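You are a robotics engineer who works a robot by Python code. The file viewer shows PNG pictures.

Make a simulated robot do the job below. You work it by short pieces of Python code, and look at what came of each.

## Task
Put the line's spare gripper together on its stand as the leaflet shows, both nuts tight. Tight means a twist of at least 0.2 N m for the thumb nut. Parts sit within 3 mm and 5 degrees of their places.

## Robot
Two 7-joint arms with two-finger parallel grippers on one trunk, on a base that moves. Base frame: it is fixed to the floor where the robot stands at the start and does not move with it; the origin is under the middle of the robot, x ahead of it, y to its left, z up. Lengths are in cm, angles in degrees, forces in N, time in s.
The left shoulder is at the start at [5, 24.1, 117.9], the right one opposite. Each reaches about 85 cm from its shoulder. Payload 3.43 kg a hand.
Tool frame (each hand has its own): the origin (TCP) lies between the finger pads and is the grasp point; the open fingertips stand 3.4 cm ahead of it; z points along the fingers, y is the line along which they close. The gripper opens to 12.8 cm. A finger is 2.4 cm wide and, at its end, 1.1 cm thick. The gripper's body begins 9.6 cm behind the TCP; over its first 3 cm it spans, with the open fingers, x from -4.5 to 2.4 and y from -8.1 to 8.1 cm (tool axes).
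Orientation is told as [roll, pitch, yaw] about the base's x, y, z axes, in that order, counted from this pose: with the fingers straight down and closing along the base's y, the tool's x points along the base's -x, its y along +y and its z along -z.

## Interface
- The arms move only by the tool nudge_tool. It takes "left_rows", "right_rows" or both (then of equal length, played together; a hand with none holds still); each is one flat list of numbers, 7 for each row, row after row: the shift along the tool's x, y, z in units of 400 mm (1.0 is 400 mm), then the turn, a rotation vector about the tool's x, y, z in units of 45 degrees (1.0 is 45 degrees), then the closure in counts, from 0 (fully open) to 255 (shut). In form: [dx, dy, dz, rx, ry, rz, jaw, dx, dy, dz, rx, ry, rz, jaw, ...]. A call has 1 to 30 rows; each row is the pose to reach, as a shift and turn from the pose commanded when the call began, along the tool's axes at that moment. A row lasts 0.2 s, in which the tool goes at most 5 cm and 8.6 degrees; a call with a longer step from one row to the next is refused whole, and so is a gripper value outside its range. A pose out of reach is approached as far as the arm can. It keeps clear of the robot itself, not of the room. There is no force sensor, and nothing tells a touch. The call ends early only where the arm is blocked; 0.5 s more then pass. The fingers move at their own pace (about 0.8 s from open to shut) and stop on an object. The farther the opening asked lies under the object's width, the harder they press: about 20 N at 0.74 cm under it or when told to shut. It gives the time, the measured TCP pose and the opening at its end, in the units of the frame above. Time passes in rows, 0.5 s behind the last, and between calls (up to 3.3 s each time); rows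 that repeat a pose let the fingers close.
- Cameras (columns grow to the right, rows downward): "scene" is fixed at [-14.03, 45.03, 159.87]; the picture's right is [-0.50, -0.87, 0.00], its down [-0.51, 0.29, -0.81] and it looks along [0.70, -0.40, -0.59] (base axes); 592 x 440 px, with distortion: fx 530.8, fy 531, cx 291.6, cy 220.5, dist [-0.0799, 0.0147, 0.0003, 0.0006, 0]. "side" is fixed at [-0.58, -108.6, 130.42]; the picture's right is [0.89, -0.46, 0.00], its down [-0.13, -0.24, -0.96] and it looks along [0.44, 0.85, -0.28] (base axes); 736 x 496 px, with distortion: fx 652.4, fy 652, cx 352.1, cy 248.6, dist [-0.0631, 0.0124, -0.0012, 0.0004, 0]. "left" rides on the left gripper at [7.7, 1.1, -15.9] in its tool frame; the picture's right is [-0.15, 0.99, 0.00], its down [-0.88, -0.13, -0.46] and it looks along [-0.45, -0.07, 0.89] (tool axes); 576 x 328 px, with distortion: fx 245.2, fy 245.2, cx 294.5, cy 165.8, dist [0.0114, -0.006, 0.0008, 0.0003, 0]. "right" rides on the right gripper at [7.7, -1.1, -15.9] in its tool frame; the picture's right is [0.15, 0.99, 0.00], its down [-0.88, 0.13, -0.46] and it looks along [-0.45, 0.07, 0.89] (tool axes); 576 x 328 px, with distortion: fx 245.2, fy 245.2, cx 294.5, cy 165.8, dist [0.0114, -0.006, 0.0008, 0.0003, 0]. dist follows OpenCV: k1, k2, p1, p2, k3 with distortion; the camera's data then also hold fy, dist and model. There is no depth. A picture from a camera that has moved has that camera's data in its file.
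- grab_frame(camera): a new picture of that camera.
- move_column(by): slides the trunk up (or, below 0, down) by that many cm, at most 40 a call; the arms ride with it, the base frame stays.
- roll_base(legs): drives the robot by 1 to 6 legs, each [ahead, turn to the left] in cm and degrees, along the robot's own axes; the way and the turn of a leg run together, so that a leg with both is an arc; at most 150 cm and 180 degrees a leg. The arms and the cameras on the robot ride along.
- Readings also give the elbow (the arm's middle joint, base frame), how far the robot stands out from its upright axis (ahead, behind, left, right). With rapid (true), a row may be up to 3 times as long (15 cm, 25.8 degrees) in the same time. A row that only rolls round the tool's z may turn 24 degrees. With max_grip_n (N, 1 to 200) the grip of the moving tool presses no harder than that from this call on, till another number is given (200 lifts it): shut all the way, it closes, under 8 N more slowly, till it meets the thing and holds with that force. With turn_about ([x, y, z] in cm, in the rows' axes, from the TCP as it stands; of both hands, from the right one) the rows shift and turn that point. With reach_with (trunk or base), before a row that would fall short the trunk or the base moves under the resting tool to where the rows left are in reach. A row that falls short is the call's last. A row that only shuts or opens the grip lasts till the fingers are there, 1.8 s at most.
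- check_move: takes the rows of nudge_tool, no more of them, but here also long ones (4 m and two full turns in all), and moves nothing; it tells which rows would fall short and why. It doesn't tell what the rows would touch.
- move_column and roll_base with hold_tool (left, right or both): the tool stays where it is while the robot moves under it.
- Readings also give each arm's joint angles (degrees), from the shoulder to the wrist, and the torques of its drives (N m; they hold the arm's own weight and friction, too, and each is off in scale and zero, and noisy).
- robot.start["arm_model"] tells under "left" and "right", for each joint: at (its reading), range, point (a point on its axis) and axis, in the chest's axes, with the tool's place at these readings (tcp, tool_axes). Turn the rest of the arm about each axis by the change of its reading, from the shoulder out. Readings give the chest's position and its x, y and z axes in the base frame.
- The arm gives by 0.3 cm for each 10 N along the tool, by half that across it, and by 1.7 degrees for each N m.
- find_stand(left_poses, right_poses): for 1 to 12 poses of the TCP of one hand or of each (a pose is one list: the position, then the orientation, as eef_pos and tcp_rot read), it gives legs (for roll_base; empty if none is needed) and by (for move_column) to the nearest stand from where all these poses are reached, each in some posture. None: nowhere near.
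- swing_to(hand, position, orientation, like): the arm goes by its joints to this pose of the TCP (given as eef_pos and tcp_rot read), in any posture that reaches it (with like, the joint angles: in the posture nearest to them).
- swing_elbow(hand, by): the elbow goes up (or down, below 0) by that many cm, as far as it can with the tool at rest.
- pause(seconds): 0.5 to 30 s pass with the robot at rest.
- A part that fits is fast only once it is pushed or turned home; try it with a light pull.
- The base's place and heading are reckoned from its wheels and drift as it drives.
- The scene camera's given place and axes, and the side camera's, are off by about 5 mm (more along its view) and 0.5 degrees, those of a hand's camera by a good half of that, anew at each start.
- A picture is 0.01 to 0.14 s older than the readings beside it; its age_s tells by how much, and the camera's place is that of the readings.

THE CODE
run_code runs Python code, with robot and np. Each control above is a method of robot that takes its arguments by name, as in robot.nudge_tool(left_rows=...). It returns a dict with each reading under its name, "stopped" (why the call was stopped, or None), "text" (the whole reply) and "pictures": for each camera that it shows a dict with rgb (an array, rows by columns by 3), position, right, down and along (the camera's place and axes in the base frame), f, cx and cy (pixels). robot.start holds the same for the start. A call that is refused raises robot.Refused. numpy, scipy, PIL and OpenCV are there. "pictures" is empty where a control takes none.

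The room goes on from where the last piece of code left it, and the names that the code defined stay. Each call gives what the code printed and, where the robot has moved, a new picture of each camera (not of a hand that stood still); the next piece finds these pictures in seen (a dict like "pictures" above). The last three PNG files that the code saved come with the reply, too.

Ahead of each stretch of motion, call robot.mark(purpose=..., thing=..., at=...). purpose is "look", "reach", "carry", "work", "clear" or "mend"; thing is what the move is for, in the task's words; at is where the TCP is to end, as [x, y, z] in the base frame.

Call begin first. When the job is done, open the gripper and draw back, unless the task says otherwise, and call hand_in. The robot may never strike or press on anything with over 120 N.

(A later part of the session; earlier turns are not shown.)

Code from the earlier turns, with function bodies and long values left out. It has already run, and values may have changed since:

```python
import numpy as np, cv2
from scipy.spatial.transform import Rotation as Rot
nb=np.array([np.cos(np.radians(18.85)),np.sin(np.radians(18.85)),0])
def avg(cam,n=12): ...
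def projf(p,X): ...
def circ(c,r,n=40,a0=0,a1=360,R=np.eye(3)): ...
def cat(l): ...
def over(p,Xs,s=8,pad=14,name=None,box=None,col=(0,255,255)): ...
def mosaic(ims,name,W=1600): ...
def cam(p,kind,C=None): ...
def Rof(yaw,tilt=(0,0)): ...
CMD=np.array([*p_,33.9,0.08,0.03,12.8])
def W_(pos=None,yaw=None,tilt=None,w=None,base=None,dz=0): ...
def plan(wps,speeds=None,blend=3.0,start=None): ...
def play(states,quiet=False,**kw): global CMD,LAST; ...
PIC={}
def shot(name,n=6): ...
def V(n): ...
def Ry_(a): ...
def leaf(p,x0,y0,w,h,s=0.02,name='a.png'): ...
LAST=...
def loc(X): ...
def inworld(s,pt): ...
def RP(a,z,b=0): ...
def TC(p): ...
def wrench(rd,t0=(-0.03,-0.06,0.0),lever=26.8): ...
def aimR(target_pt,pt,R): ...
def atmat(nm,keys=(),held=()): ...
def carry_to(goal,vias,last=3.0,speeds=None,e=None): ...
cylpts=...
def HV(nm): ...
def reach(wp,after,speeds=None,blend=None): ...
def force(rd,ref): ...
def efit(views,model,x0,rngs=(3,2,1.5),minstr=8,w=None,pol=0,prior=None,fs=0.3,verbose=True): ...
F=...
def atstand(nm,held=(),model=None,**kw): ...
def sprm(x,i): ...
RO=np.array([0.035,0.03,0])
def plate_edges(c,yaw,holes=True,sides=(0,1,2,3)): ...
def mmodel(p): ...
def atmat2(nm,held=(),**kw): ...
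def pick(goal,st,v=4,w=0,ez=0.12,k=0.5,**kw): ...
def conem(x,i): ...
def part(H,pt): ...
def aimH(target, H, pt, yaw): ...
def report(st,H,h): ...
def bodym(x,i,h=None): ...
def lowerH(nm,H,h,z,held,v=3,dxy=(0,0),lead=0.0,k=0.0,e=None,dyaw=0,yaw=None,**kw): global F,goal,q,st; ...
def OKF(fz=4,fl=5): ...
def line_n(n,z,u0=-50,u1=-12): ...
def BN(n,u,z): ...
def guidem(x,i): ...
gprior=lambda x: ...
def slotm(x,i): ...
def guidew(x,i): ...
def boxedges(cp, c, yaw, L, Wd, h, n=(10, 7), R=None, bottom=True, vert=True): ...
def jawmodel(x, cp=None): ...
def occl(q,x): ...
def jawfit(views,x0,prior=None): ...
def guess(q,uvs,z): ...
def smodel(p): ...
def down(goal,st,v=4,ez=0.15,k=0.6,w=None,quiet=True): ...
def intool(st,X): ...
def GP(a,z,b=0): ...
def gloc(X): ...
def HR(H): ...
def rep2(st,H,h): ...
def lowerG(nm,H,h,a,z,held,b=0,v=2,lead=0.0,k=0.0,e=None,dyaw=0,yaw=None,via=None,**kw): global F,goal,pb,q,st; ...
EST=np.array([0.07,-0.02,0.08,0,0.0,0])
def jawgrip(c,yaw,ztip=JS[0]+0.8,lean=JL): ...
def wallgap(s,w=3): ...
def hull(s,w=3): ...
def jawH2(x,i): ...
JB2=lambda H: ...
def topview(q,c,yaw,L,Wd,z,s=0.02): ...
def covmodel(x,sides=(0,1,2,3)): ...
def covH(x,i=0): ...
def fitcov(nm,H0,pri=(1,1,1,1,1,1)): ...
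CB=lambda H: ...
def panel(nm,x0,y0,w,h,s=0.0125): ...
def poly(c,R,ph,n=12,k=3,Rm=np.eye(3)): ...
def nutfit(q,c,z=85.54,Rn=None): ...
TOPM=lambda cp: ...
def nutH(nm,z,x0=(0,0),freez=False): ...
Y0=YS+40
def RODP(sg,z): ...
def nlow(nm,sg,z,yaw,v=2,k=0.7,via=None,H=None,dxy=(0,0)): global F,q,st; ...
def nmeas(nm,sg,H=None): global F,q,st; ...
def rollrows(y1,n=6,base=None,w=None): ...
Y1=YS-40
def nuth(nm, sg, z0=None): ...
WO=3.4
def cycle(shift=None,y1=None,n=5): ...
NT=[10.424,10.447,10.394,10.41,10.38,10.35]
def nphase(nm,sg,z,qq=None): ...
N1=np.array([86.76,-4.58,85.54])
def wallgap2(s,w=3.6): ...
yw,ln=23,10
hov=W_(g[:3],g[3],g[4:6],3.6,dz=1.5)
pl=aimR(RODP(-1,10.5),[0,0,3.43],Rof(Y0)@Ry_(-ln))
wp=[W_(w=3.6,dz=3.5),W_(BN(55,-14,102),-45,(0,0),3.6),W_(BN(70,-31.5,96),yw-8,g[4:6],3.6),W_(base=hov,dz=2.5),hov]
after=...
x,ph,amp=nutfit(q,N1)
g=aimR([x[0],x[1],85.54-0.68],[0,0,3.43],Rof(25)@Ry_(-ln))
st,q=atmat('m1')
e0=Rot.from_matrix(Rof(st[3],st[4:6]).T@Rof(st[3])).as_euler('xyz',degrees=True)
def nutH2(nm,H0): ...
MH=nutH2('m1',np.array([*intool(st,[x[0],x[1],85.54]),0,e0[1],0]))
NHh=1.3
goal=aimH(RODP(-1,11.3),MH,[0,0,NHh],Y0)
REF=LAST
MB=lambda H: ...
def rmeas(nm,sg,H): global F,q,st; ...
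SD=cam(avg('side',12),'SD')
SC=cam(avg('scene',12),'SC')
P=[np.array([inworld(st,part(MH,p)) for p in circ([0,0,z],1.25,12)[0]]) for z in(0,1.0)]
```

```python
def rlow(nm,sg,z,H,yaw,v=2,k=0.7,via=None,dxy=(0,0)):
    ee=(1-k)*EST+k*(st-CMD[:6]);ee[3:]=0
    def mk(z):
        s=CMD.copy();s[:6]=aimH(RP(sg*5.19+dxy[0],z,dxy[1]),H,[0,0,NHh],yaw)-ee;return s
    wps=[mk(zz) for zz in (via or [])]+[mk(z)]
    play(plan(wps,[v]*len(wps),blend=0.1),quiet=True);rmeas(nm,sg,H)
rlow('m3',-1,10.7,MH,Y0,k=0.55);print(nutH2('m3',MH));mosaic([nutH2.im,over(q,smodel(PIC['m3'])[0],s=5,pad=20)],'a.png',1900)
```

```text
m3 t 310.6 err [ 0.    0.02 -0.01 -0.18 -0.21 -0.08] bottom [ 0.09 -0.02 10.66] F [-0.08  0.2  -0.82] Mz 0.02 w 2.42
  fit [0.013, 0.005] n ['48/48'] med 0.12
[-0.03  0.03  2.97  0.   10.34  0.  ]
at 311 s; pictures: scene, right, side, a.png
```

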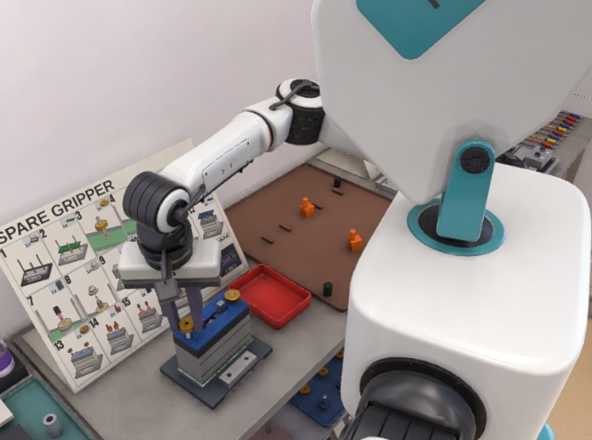

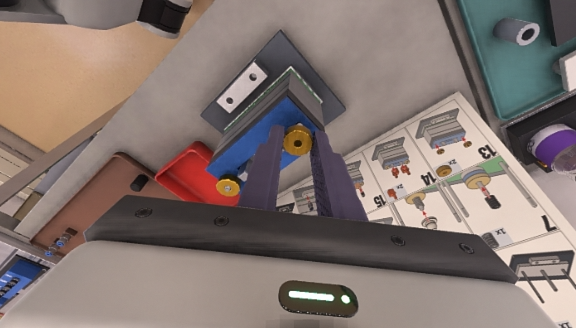

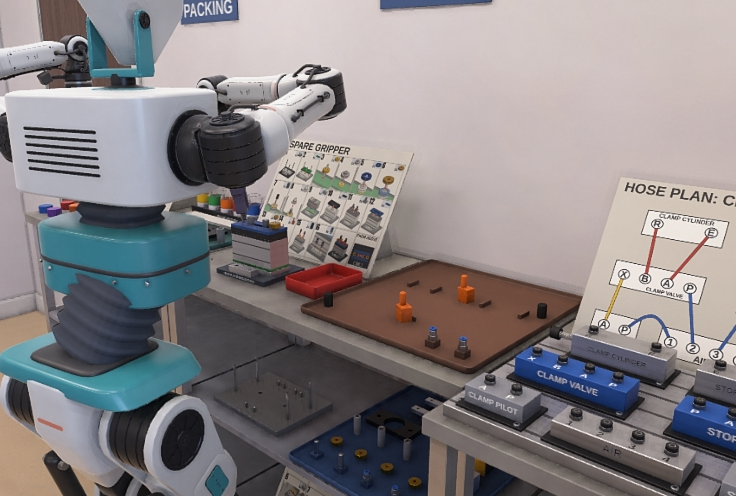

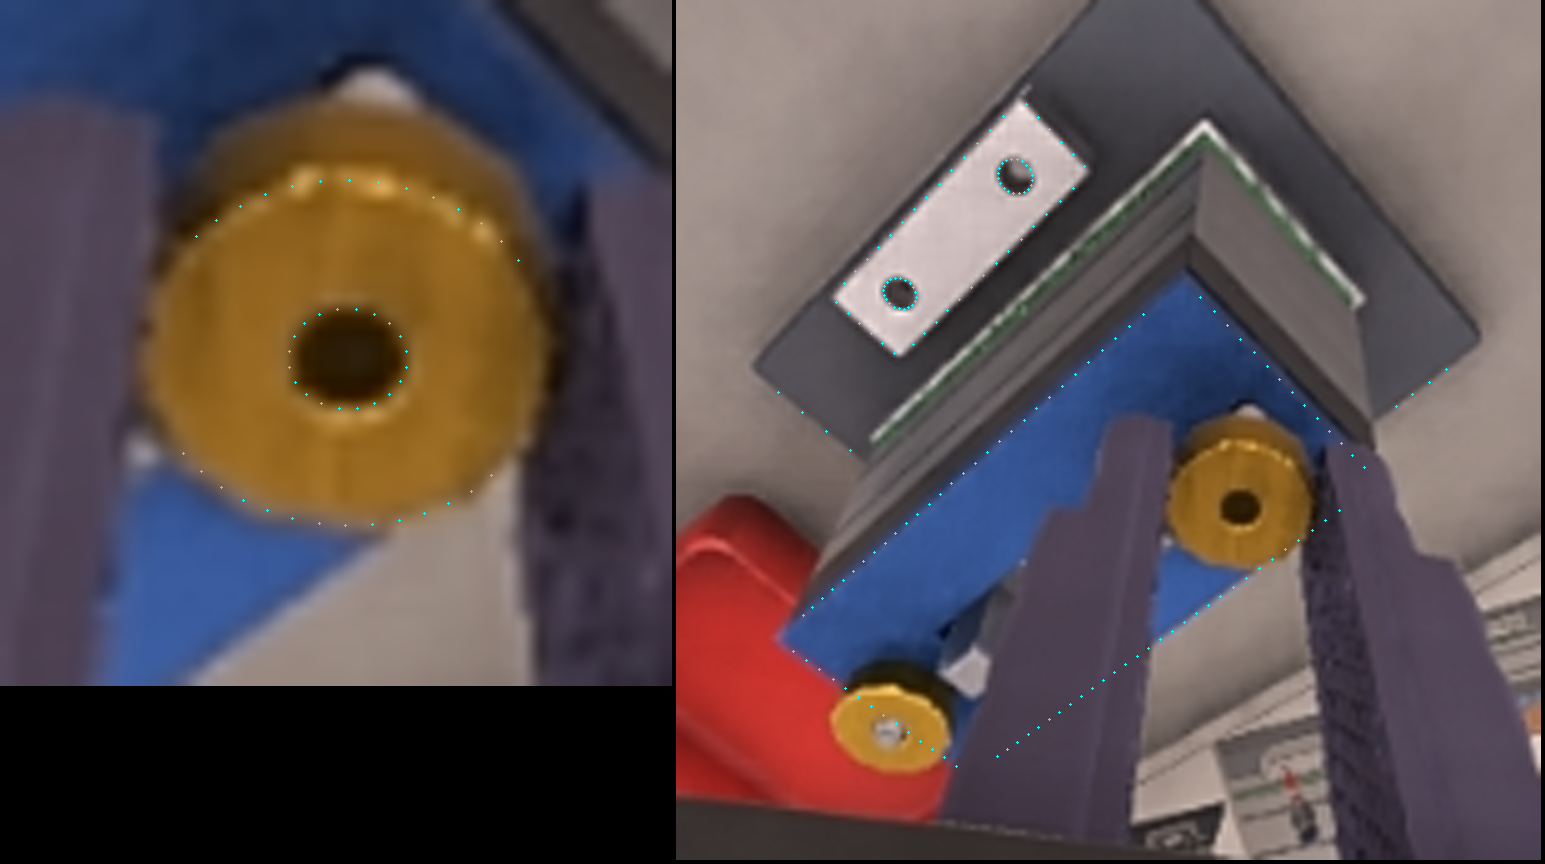

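```python
rlow('m4',-1,10.05,MH,Y0,k=1.0,v=1.2,via=[10.6]);H=nutH2('m4',MH);ims=[nutH2.im]
if OKF(2.5,3.5) and np.linalg.norm(H[:3]-MH[:3])<0.07:
    rlow('m5',-1,9.12,MH,Y0,k=0.9,v=1.5);H=nutH2('m5',MH);ims.append(nutH2.im)
mosaic(ims,'a.png',1900)
```

```text
m4 t 311.7 err [ 0.05  0.07  0.07 -0.11 -0.19 -0.03] bottom [-0.01  0.06 10.14] F [-0.04  0.17 -0.54] Mz 0.03 w 2.42
  fit [0.012, 0.006] n ['47/48'] med 0.2
m5 t 313.1 err [ 0.13  0.09  0.14 -0.18 -0.09 -0.11] bottom [0.01 0.09 9.19] F [-3.09  4.03  1.66] Mz 0.01 w 2.42
  fit [0.018, 0.009] n ['48/48'] med 0.15
at 313 s; pictures: scene, right, side, a.png
```

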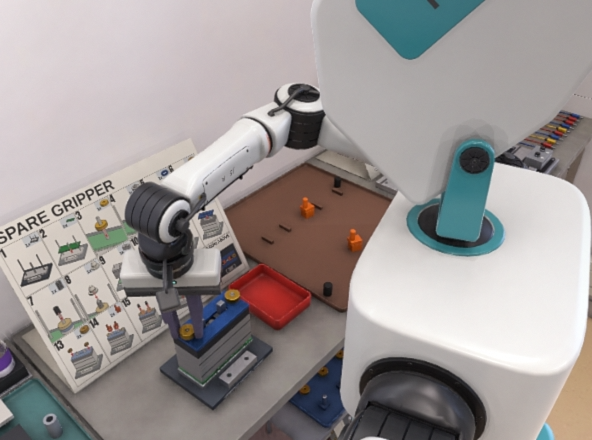

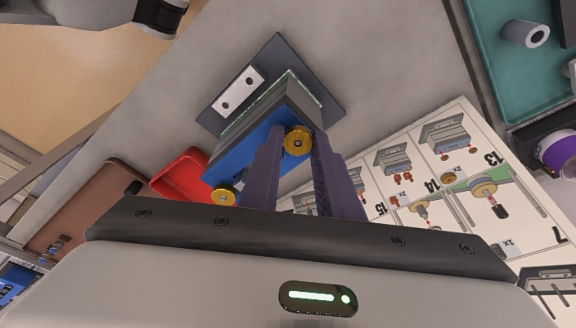

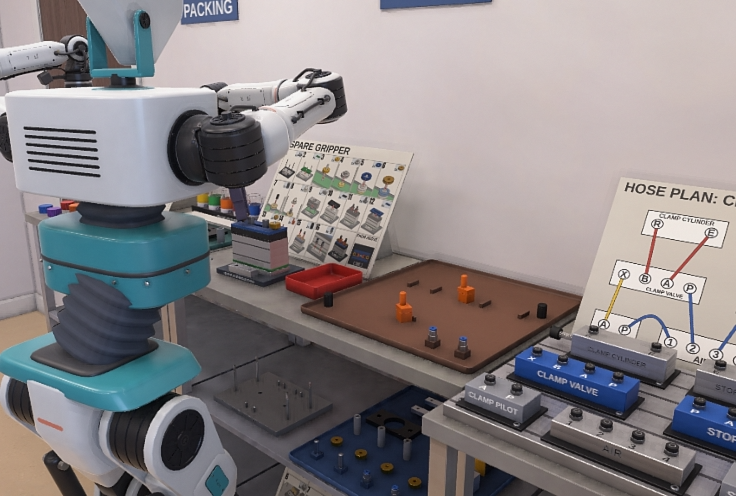

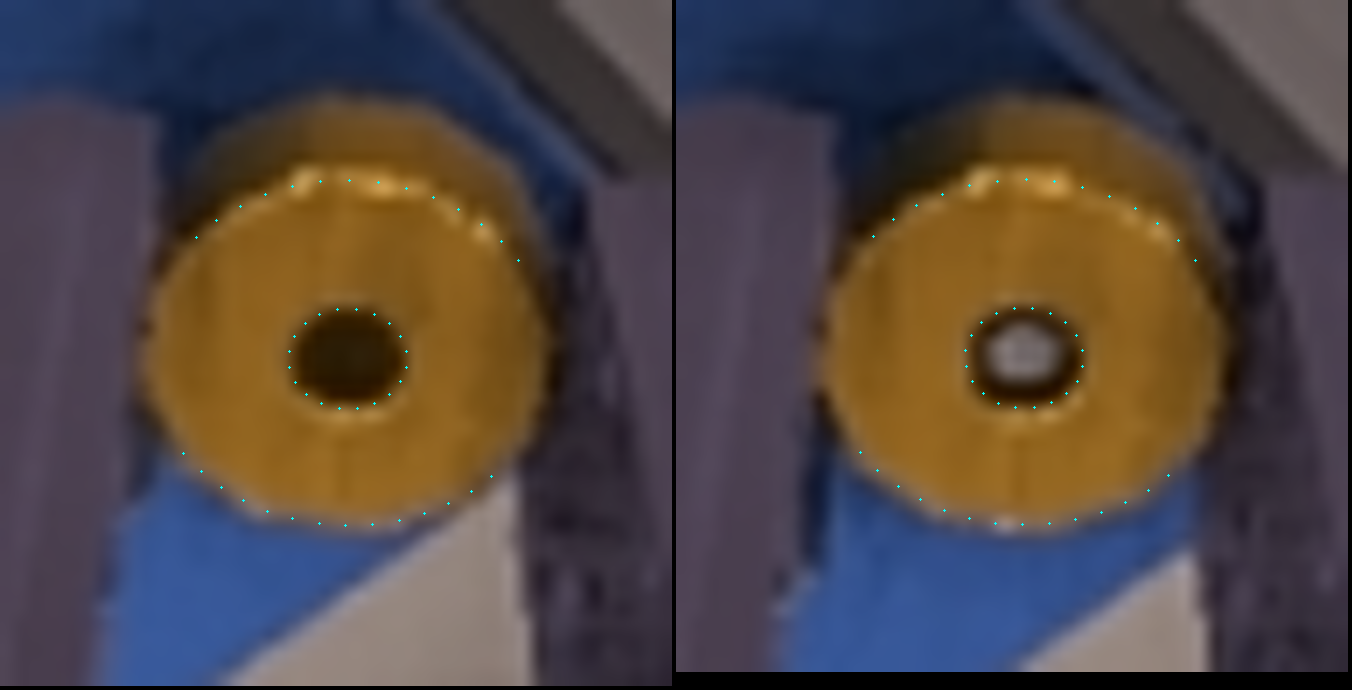

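```python
robot.mark(purpose='work',thing='second thumb nut',at=[float(v) for v in RODP(-1,9.35+3.43)])
b=W_(w=WO);s=W_(RODP(-1,9.35+3.43)-[0.08,0.03,0.07],Y0,(0,0),WO)
S=plan([s],[3],start=b);b2=W_(base=s,w=0);print(len(S))
play(np.vstack([b,S,s,b2,rollrows(Y1,5,base=b2)]),quiet=True)
NH=np.array([0,0,2.3])
def nmeas(nm,sg,H=None):
    global st,q,F
    st,q=atstand(nm,[cylpts(RODP(s_,8.8),1.35,1.8) for s_ in(1,-1)],verbose=False,minstr=4);F=force(LAST,REF)
    print(nm,'t',LAST['time'],'tips',loc(inworld(st,[0,0,3.43]))-RO-[sg*5.19,0,0],'yawerr',round(st[3]-CMD[3],2),'F',F,'Mz',LAST['right_joint torques'][6],'w',LAST['right_gripper_width'])
nmeas('m6',-1);REF=LAST;MT=[nuth('m6',-1,10.42)];print(wrench(LAST))
mosaic([nuth.im,cv2.resize(q['rgb'],None,fx=2,fy=2)],'a.png',1900)
```

```text
3
m6 t 316.5 tips [ 0.05 -0.09  9.28] yawerr -0.21 F [ 1.19 -0.92 -0.95] Mz 0.08 w 2.42
   nut top 10.45 r 1.244 tip [-0.02 -0.03] 0.205
(array([-0.41, -0.2 ,  0.08]), array([ 0.76, -1.52]))
at 317 s; pictures: scene, right, side, a.png
```

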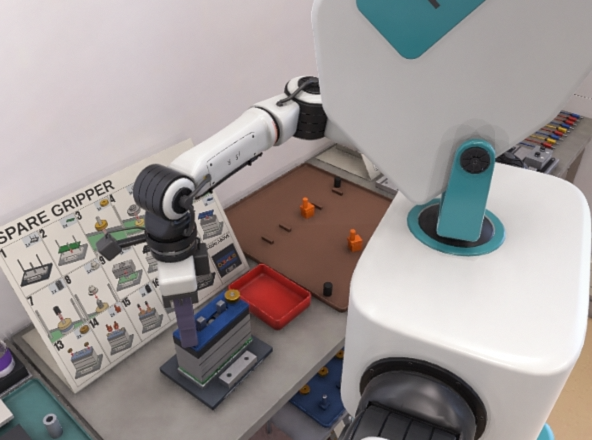

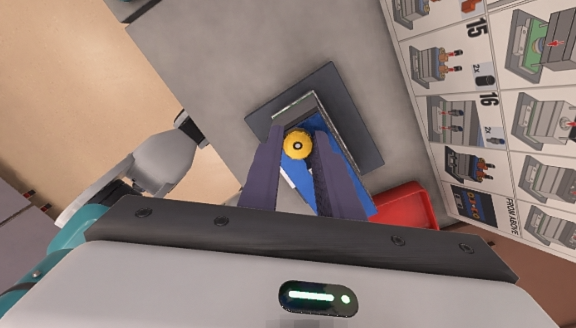

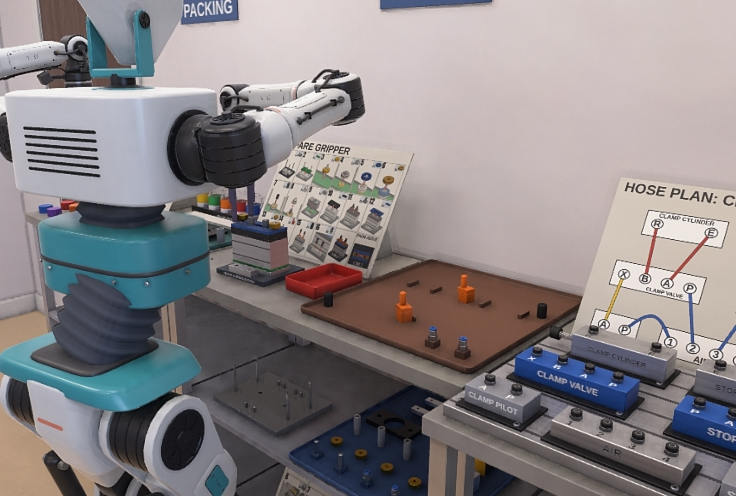

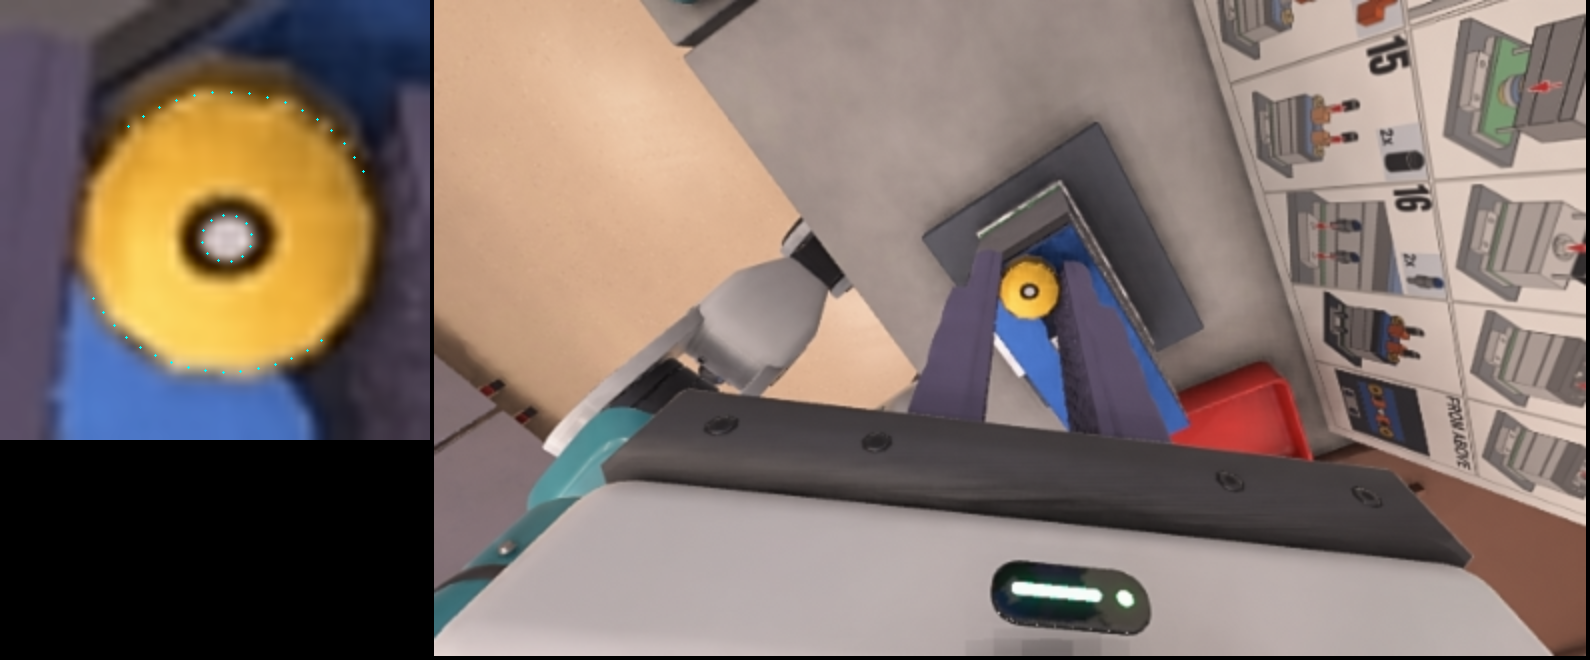

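```python
ims=[]
for i in range(7,12):
    nm='m%d'%i;cycle((-0.03,0.06,0) if i==7 else None,n=4 if False else 5);nmeas(nm,-1);MT.append(nuth(nm,-1));ims.append(nuth.im)
    if abs(LAST['right_joint torques'][6])>0.2 or abs(st[3]-CMD[3])>1.0: break
print(MT,np.polyfit(np.arange(len(MT)),MT,1)*100)
mosaic(ims,'a.png',1900)
```

```text
m7 t 320.9 tips [ 0.   -0.07  9.24] yawerr -0.29 F [-0.85 -0.62  1.65] Mz 0.09 w 2.52
   nut top 10.47 r 1.235 tip [-0.04 -0.03] 0.203
m8 t 325.0 tips [0.04 0.04 9.26] yawerr -0.11 F [-3.45  0.58 -1.91] Mz 0.03 w 2.47
   nut top 10.464 r 1.232 tip [ 0.11 -0.01] 0.205
m9 t 329.1 tips [ 0.17 -0.12  9.22] yawerr -0.16 F [ 1.89 -2.13 -1.41] Mz 0.11 w 2.44
   nut top 10.419 r 1.243 tip [ 0.1  -0.05] 0.204
m10 t 332.9 tips [ 0.03 -0.08  9.24] yawerr -0.2 F [-0.3  -1.28 -0.42] Mz 0.09 w 2.49
   nut top 10.392 r 1.249 tip [-0.05 -0.02] 0.205
m11 t 336.9 tips [ 0.19 -0.09  9.23] yawerr -0.17 F [ 0.68 -2.63  0.03] Mz 0.09 w 2.47
   nut top 10.369 r 1.235 tip [ 0.11 -0.02] 0.208
[np.float64(10.450010203509148), np.float64(10.469543044994973), np.float64(10.464070372294064), np.float64(10.419284509401857), np.float64(10.392011721709498), np.float64(10.369093166659313)] [  -1.95 1047.6 ]
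at 337 s; pictures: scene, side, a.png
```

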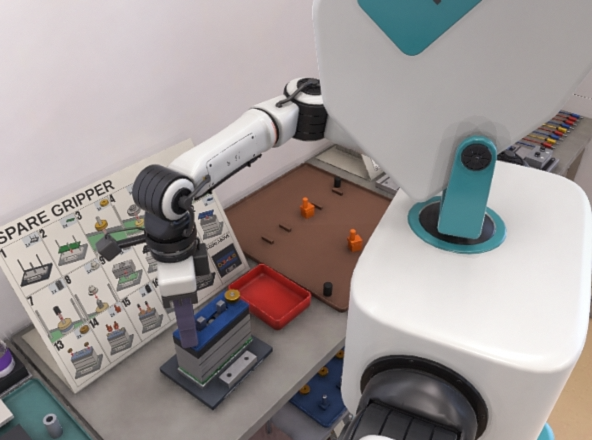

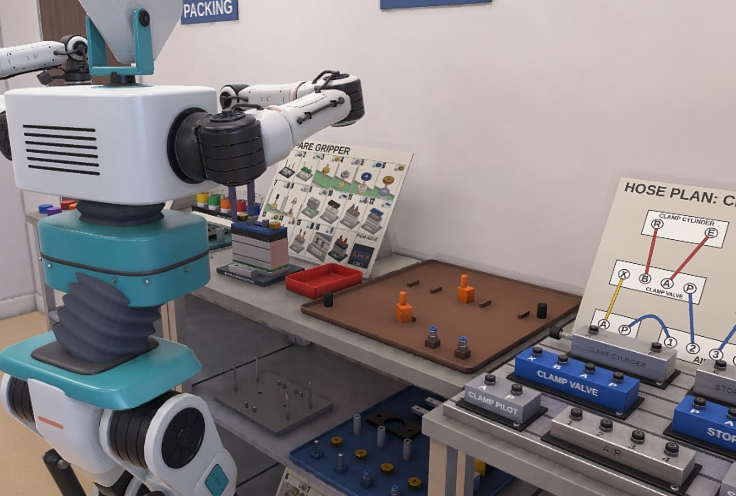

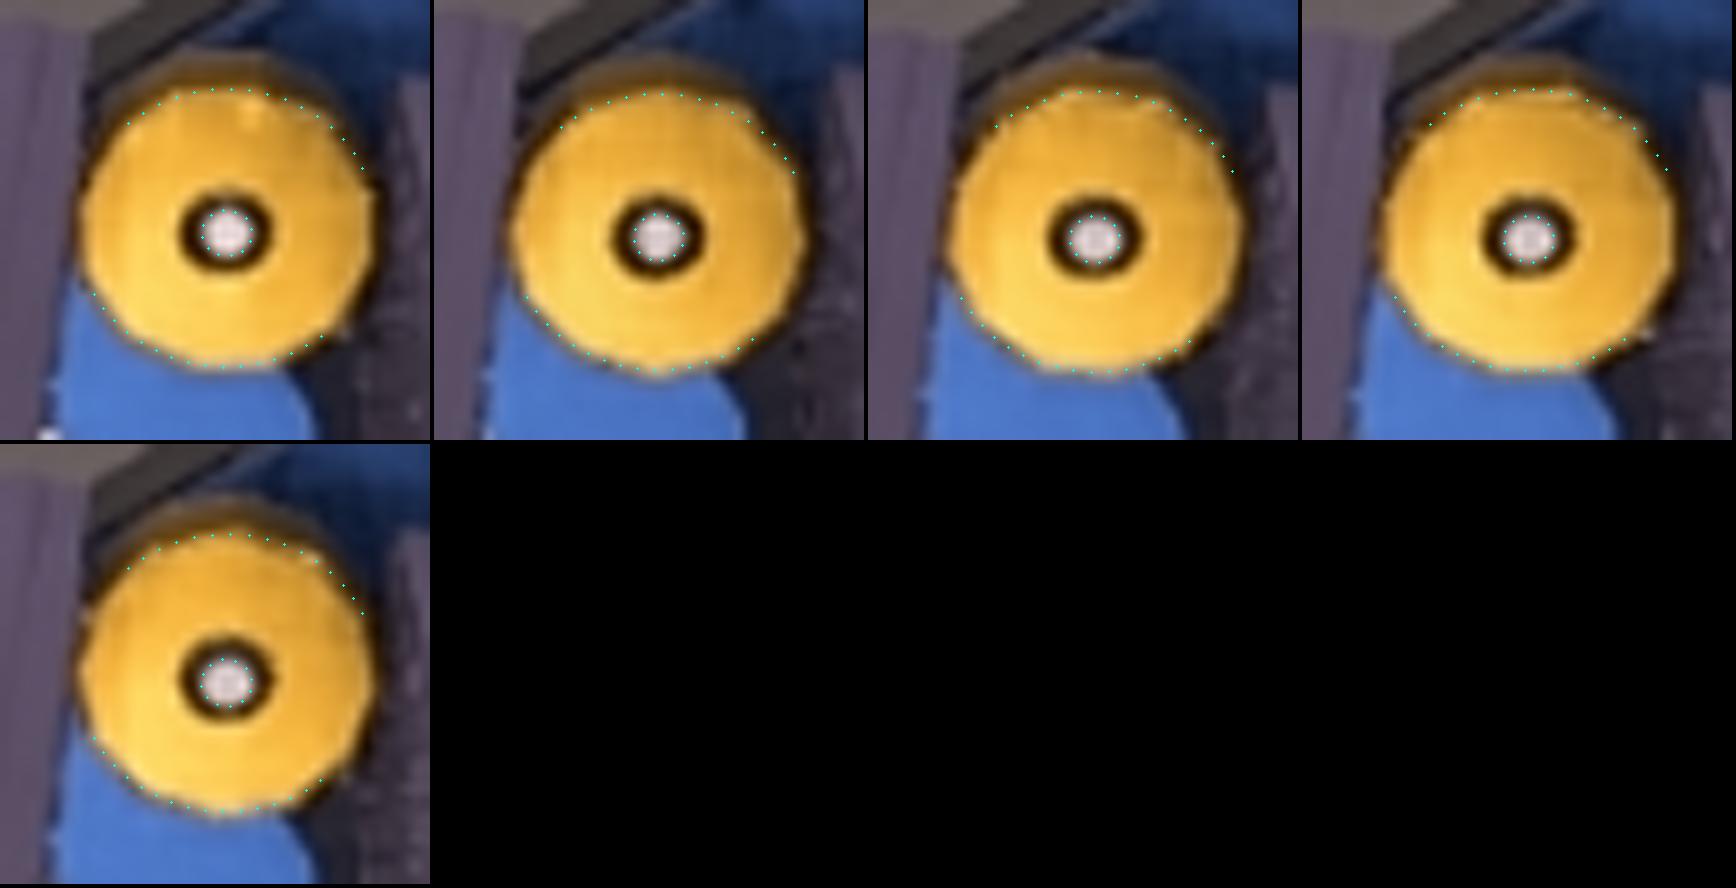

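```python
ims=[]
for i in range(12,23):
    nm='m%d'%i;cycle();nmeas(nm,-1);MT.append(nuth(nm,-1));ims.append(nuth.im)
    if abs(LAST['right_joint torques'][6])>0.18 or abs(st[3]-CMD[3])>1.0: break
print(len(MT),np.polyfit(np.arange(len(MT)),MT,1)*100,np.polyfit(np.arange(len(NT)),NT,1)*100)
mosaic(ims[-4:],'a.png',1900)
```

```text
m12 t 340.9 tips [ 0.14 -0.07  9.28] yawerr -0.24 F [-0.54  1.32  0.18] Mz 0.08 w 2.46
   nut top 10.36 r 1.241 tip [ 0.1  -0.02] 0.207
m13 t 345.1 tips [ 0.13 -0.03  9.2 ] yawerr -0.29 F [-3.15 -0.21 -1.54] Mz 0.12 w 2.48
   nut top 10.392 r 1.22 tip [ 0.1  -0.01] 0.206
m14 t 349.4 tips [ 0.16 -0.07  9.23] yawerr -0.23 F [-0.64 -1.25 -2.73] Mz 0.01 w 2.5
   nut top 10.303 r 1.24 tip [ 0.1  -0.01] 0.201
m15 t 353.2 tips [ 0.18 -0.08  9.3 ] yawerr -0.14 F [ 0.71 -2.3   0.18] Mz 0.05 w 2.43
   nut top 10.278 r 1.235 tip [ 0.11 -0.01] 0.206
m16 t 357.2 tips [-0.14 -0.07  9.17] yawerr -0.13 F [-0.41 -0.71 -3.05] Mz 0.07 w 2.46
   nut top 10.287 r 1.246 tip [-0.23 -0.  ] 0.177
m17 t 361.0 tips [-0.03 -0.02  9.28] yawerr -0.26 F [ 0.7  -0.25  0.1 ] Mz 0.08 w 2.5
   nut top 10.25 r 1.244 tip [-0.05  0.  ] 0.202
m18 t 365.2 tips [ 0.22 -0.14  9.24] yawerr -0.34 F [ 1.4  -1.68 -1.27] Mz 0.07 w 2.44
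   nut top 10.224 r 1.242 tip [ 0.1  -0.03] 0.201
m19 t 369.3 tips [ 0.14 -0.06  9.28] yawerr -0.2 F [-2.01  0.07 -0.81] Mz -0.01 w 2.48
   nut top 10.239 r 1.221 tip [ 0.1  -0.02] 0.195
m20 t 373.1 tips [ 0.2  -0.09  9.18] yawerr -0.13 F [-0.33 -0.85 -0.04] Mz 0.06 w 2.5
   nut top 10.193 r 1.23 tip [ 0.1  -0.01] 0.202
m21 t 376.9 tips [-0.21 -0.    9.33] yawerr -0.37 F [-0.45 -1.01 -0.48] Mz 0.06 w 2.48
   nut top 10.184 r 1.243 tip [-0.21  0.02] 0.188
m22 t 380.9 tips [ 0.04 -0.09  9.21] yawerr 0.04 F [ 1.57 -1.42 -1.27] Mz 0.07 w 2.49
   nut top 10.142 r 1.24 tip [-0.06 -0.01] 0.201
17 [  -2.03 1048.09] [  -1.7  1043.97]
at 381 s; pictures: scene, side, a.png
```

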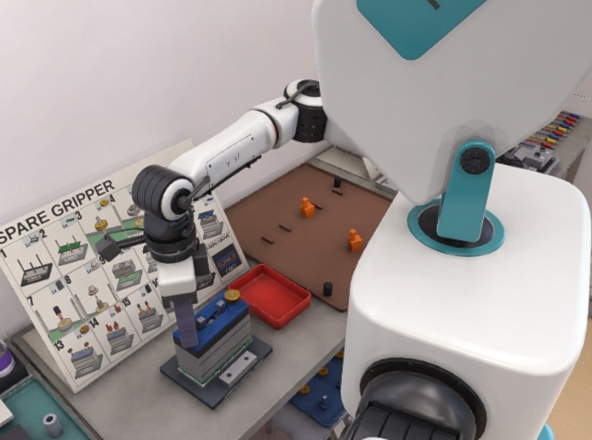

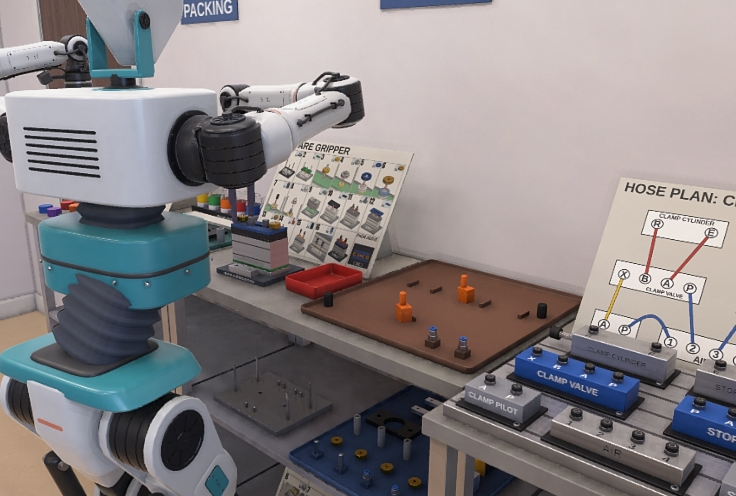

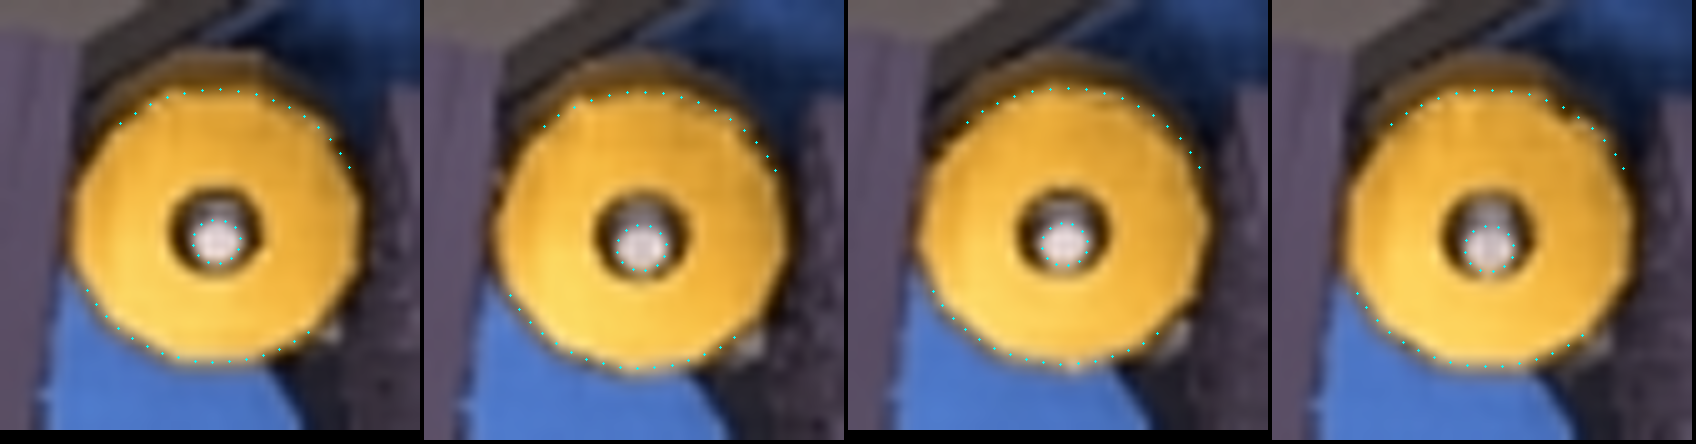

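```python
cycle(y1=Y0-40);nmeas('m23',-1);i=24
while LAST['right_joint torques'][6]<0.42 and CMD[3]>Y1+1:
    d=20 if LAST['right_joint torques'][6]<0.28 else 12
    play(rollrows(max(Y1,CMD[3]-d),2),quiet=True);nmeas('m%d'%i,-1);print('   yaw',CMD[3],nphase('m%d'%i,-1,10.14),(st[3]+90)%30);i+=1
```

```text
m23 t 384.7 tips [-0.   -0.02  9.3 ] yawerr -0.2 F [-2.58  0.72 -0.54] Mz 0.08 w 2.51
m24 t 385.4 tips [-0.03 -0.02  9.28] yawerr -0.14 F [-2.88  0.13 -3.11] Mz 0.11 w 2.51
   yaw -87.410591469446 (np.float64(22.144355873577855), np.float64(0.11474802188400926)) 2.4473559657960493
m25 t 386.1 tips [-0.03 -0.01  9.21] yawerr -0.07 F [-2.5  -0.81 -3.17] Mz 0.23 w 2.53
   yaw -107.410591469446 (np.float64(1.7021462014317876), np.float64(0.1362957482021426)) 12.514943365540248
at 386 s; pictures: scene, side
```

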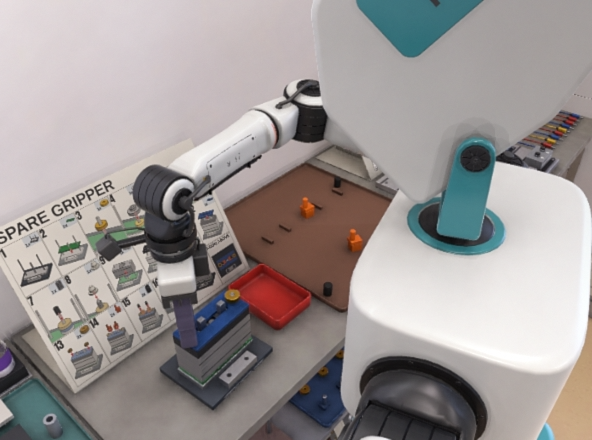

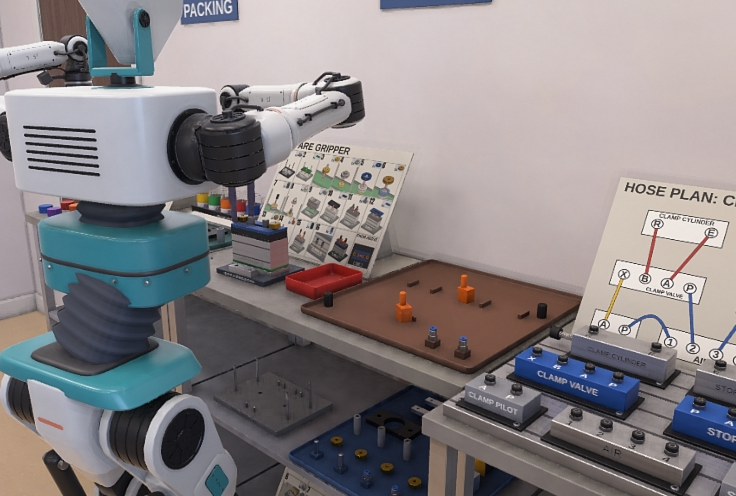

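```python
ya=1.7-90;ya+=30*np.ceil((Y1+40-ya)/30);print(ya)
b=W_(w=WO);S=rollrows(ya,4,base=b);b2=W_(base=S[-1],w=0)
play(np.vstack([b,S,S[-1],b2,rollrows(ya-26,4,base=b2)]),quiet=True);nmeas('m26',-1);print(nphase('m26',-1,10.13),'hand',(st[3]+90)%30,LAST['right_joint torques'])
```

```text
-58.3
m26 t 389.7 tips [-0.13 -0.02  9.38] yawerr 0.52 F [ 1.   -0.47  1.9 ] Mz 0.47 w 2.47
(np.float64(12.10743373978479), np.float64(0.10169698167045806)) hand 6.223261180834058 [20.87, 1.87, 4.63, -1.31, -0.6, -0.52, 0.47]
at 390 s; pictures: scene, right, side
```

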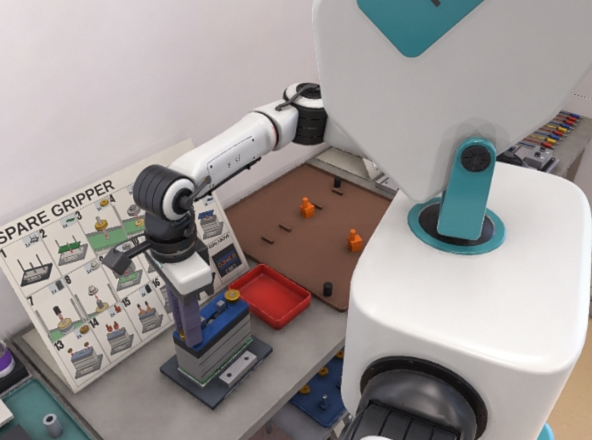

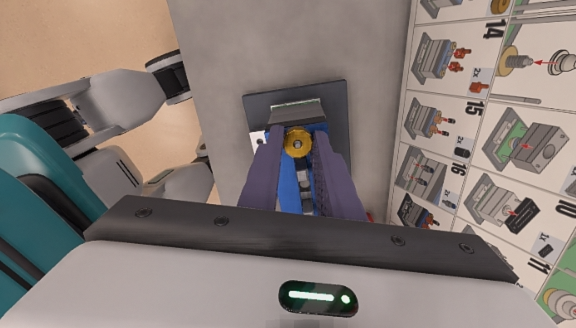

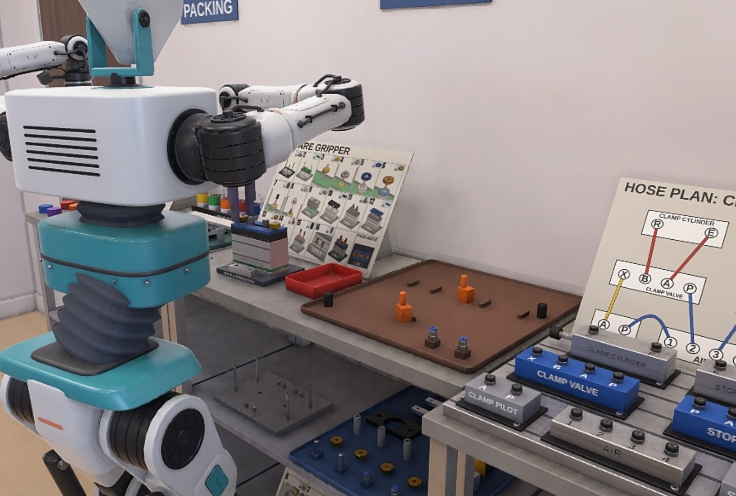

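```python
O1=np.array([58.94,-13.14,89.26]);O2=np.array([74.67,-10.66,89.26])
ims=[]
for O,ns in((O1,['R1','R2','s0','o0','d0','y0']),(O2,['R1','R2','j0','j7','j8','b0'])):
    for n in ns:
        qq=V(n) if n in('R1','R2') else HV(n)
        uv=projf(qq,O-[0,0,2.3])[0]
        if 20<uv[0]<556 and 20<uv[1]<308: ims.append(over(qq,[circ(O,.57,8)[0],O-[0,0,5]],s=5,box=(int(max(0,uv[0]-45)),int(max(0,uv[1]-40)),int(min(576,uv[0]+45)),int(min(328,uv[1]+40)))));print(n,end=' ')
mosaic(ims,'a.png',1900)
a=leaf(PIC['n25'],20,17,28,12,s=0.016,name=None);b=leaf(PIC['n24'],20,17,28,12,s=0.016,name=None);mosaic([a,b],'b.png',1900)
a=leaf(PIC['j13'],6,19,16,10,s=0.011,name='c.png')
```

```text
R1 R2 s0 o0 y0 R1 R2 j0 j7 j8 b0
at 390 s; pictures: a.png, b.png, c.png
```

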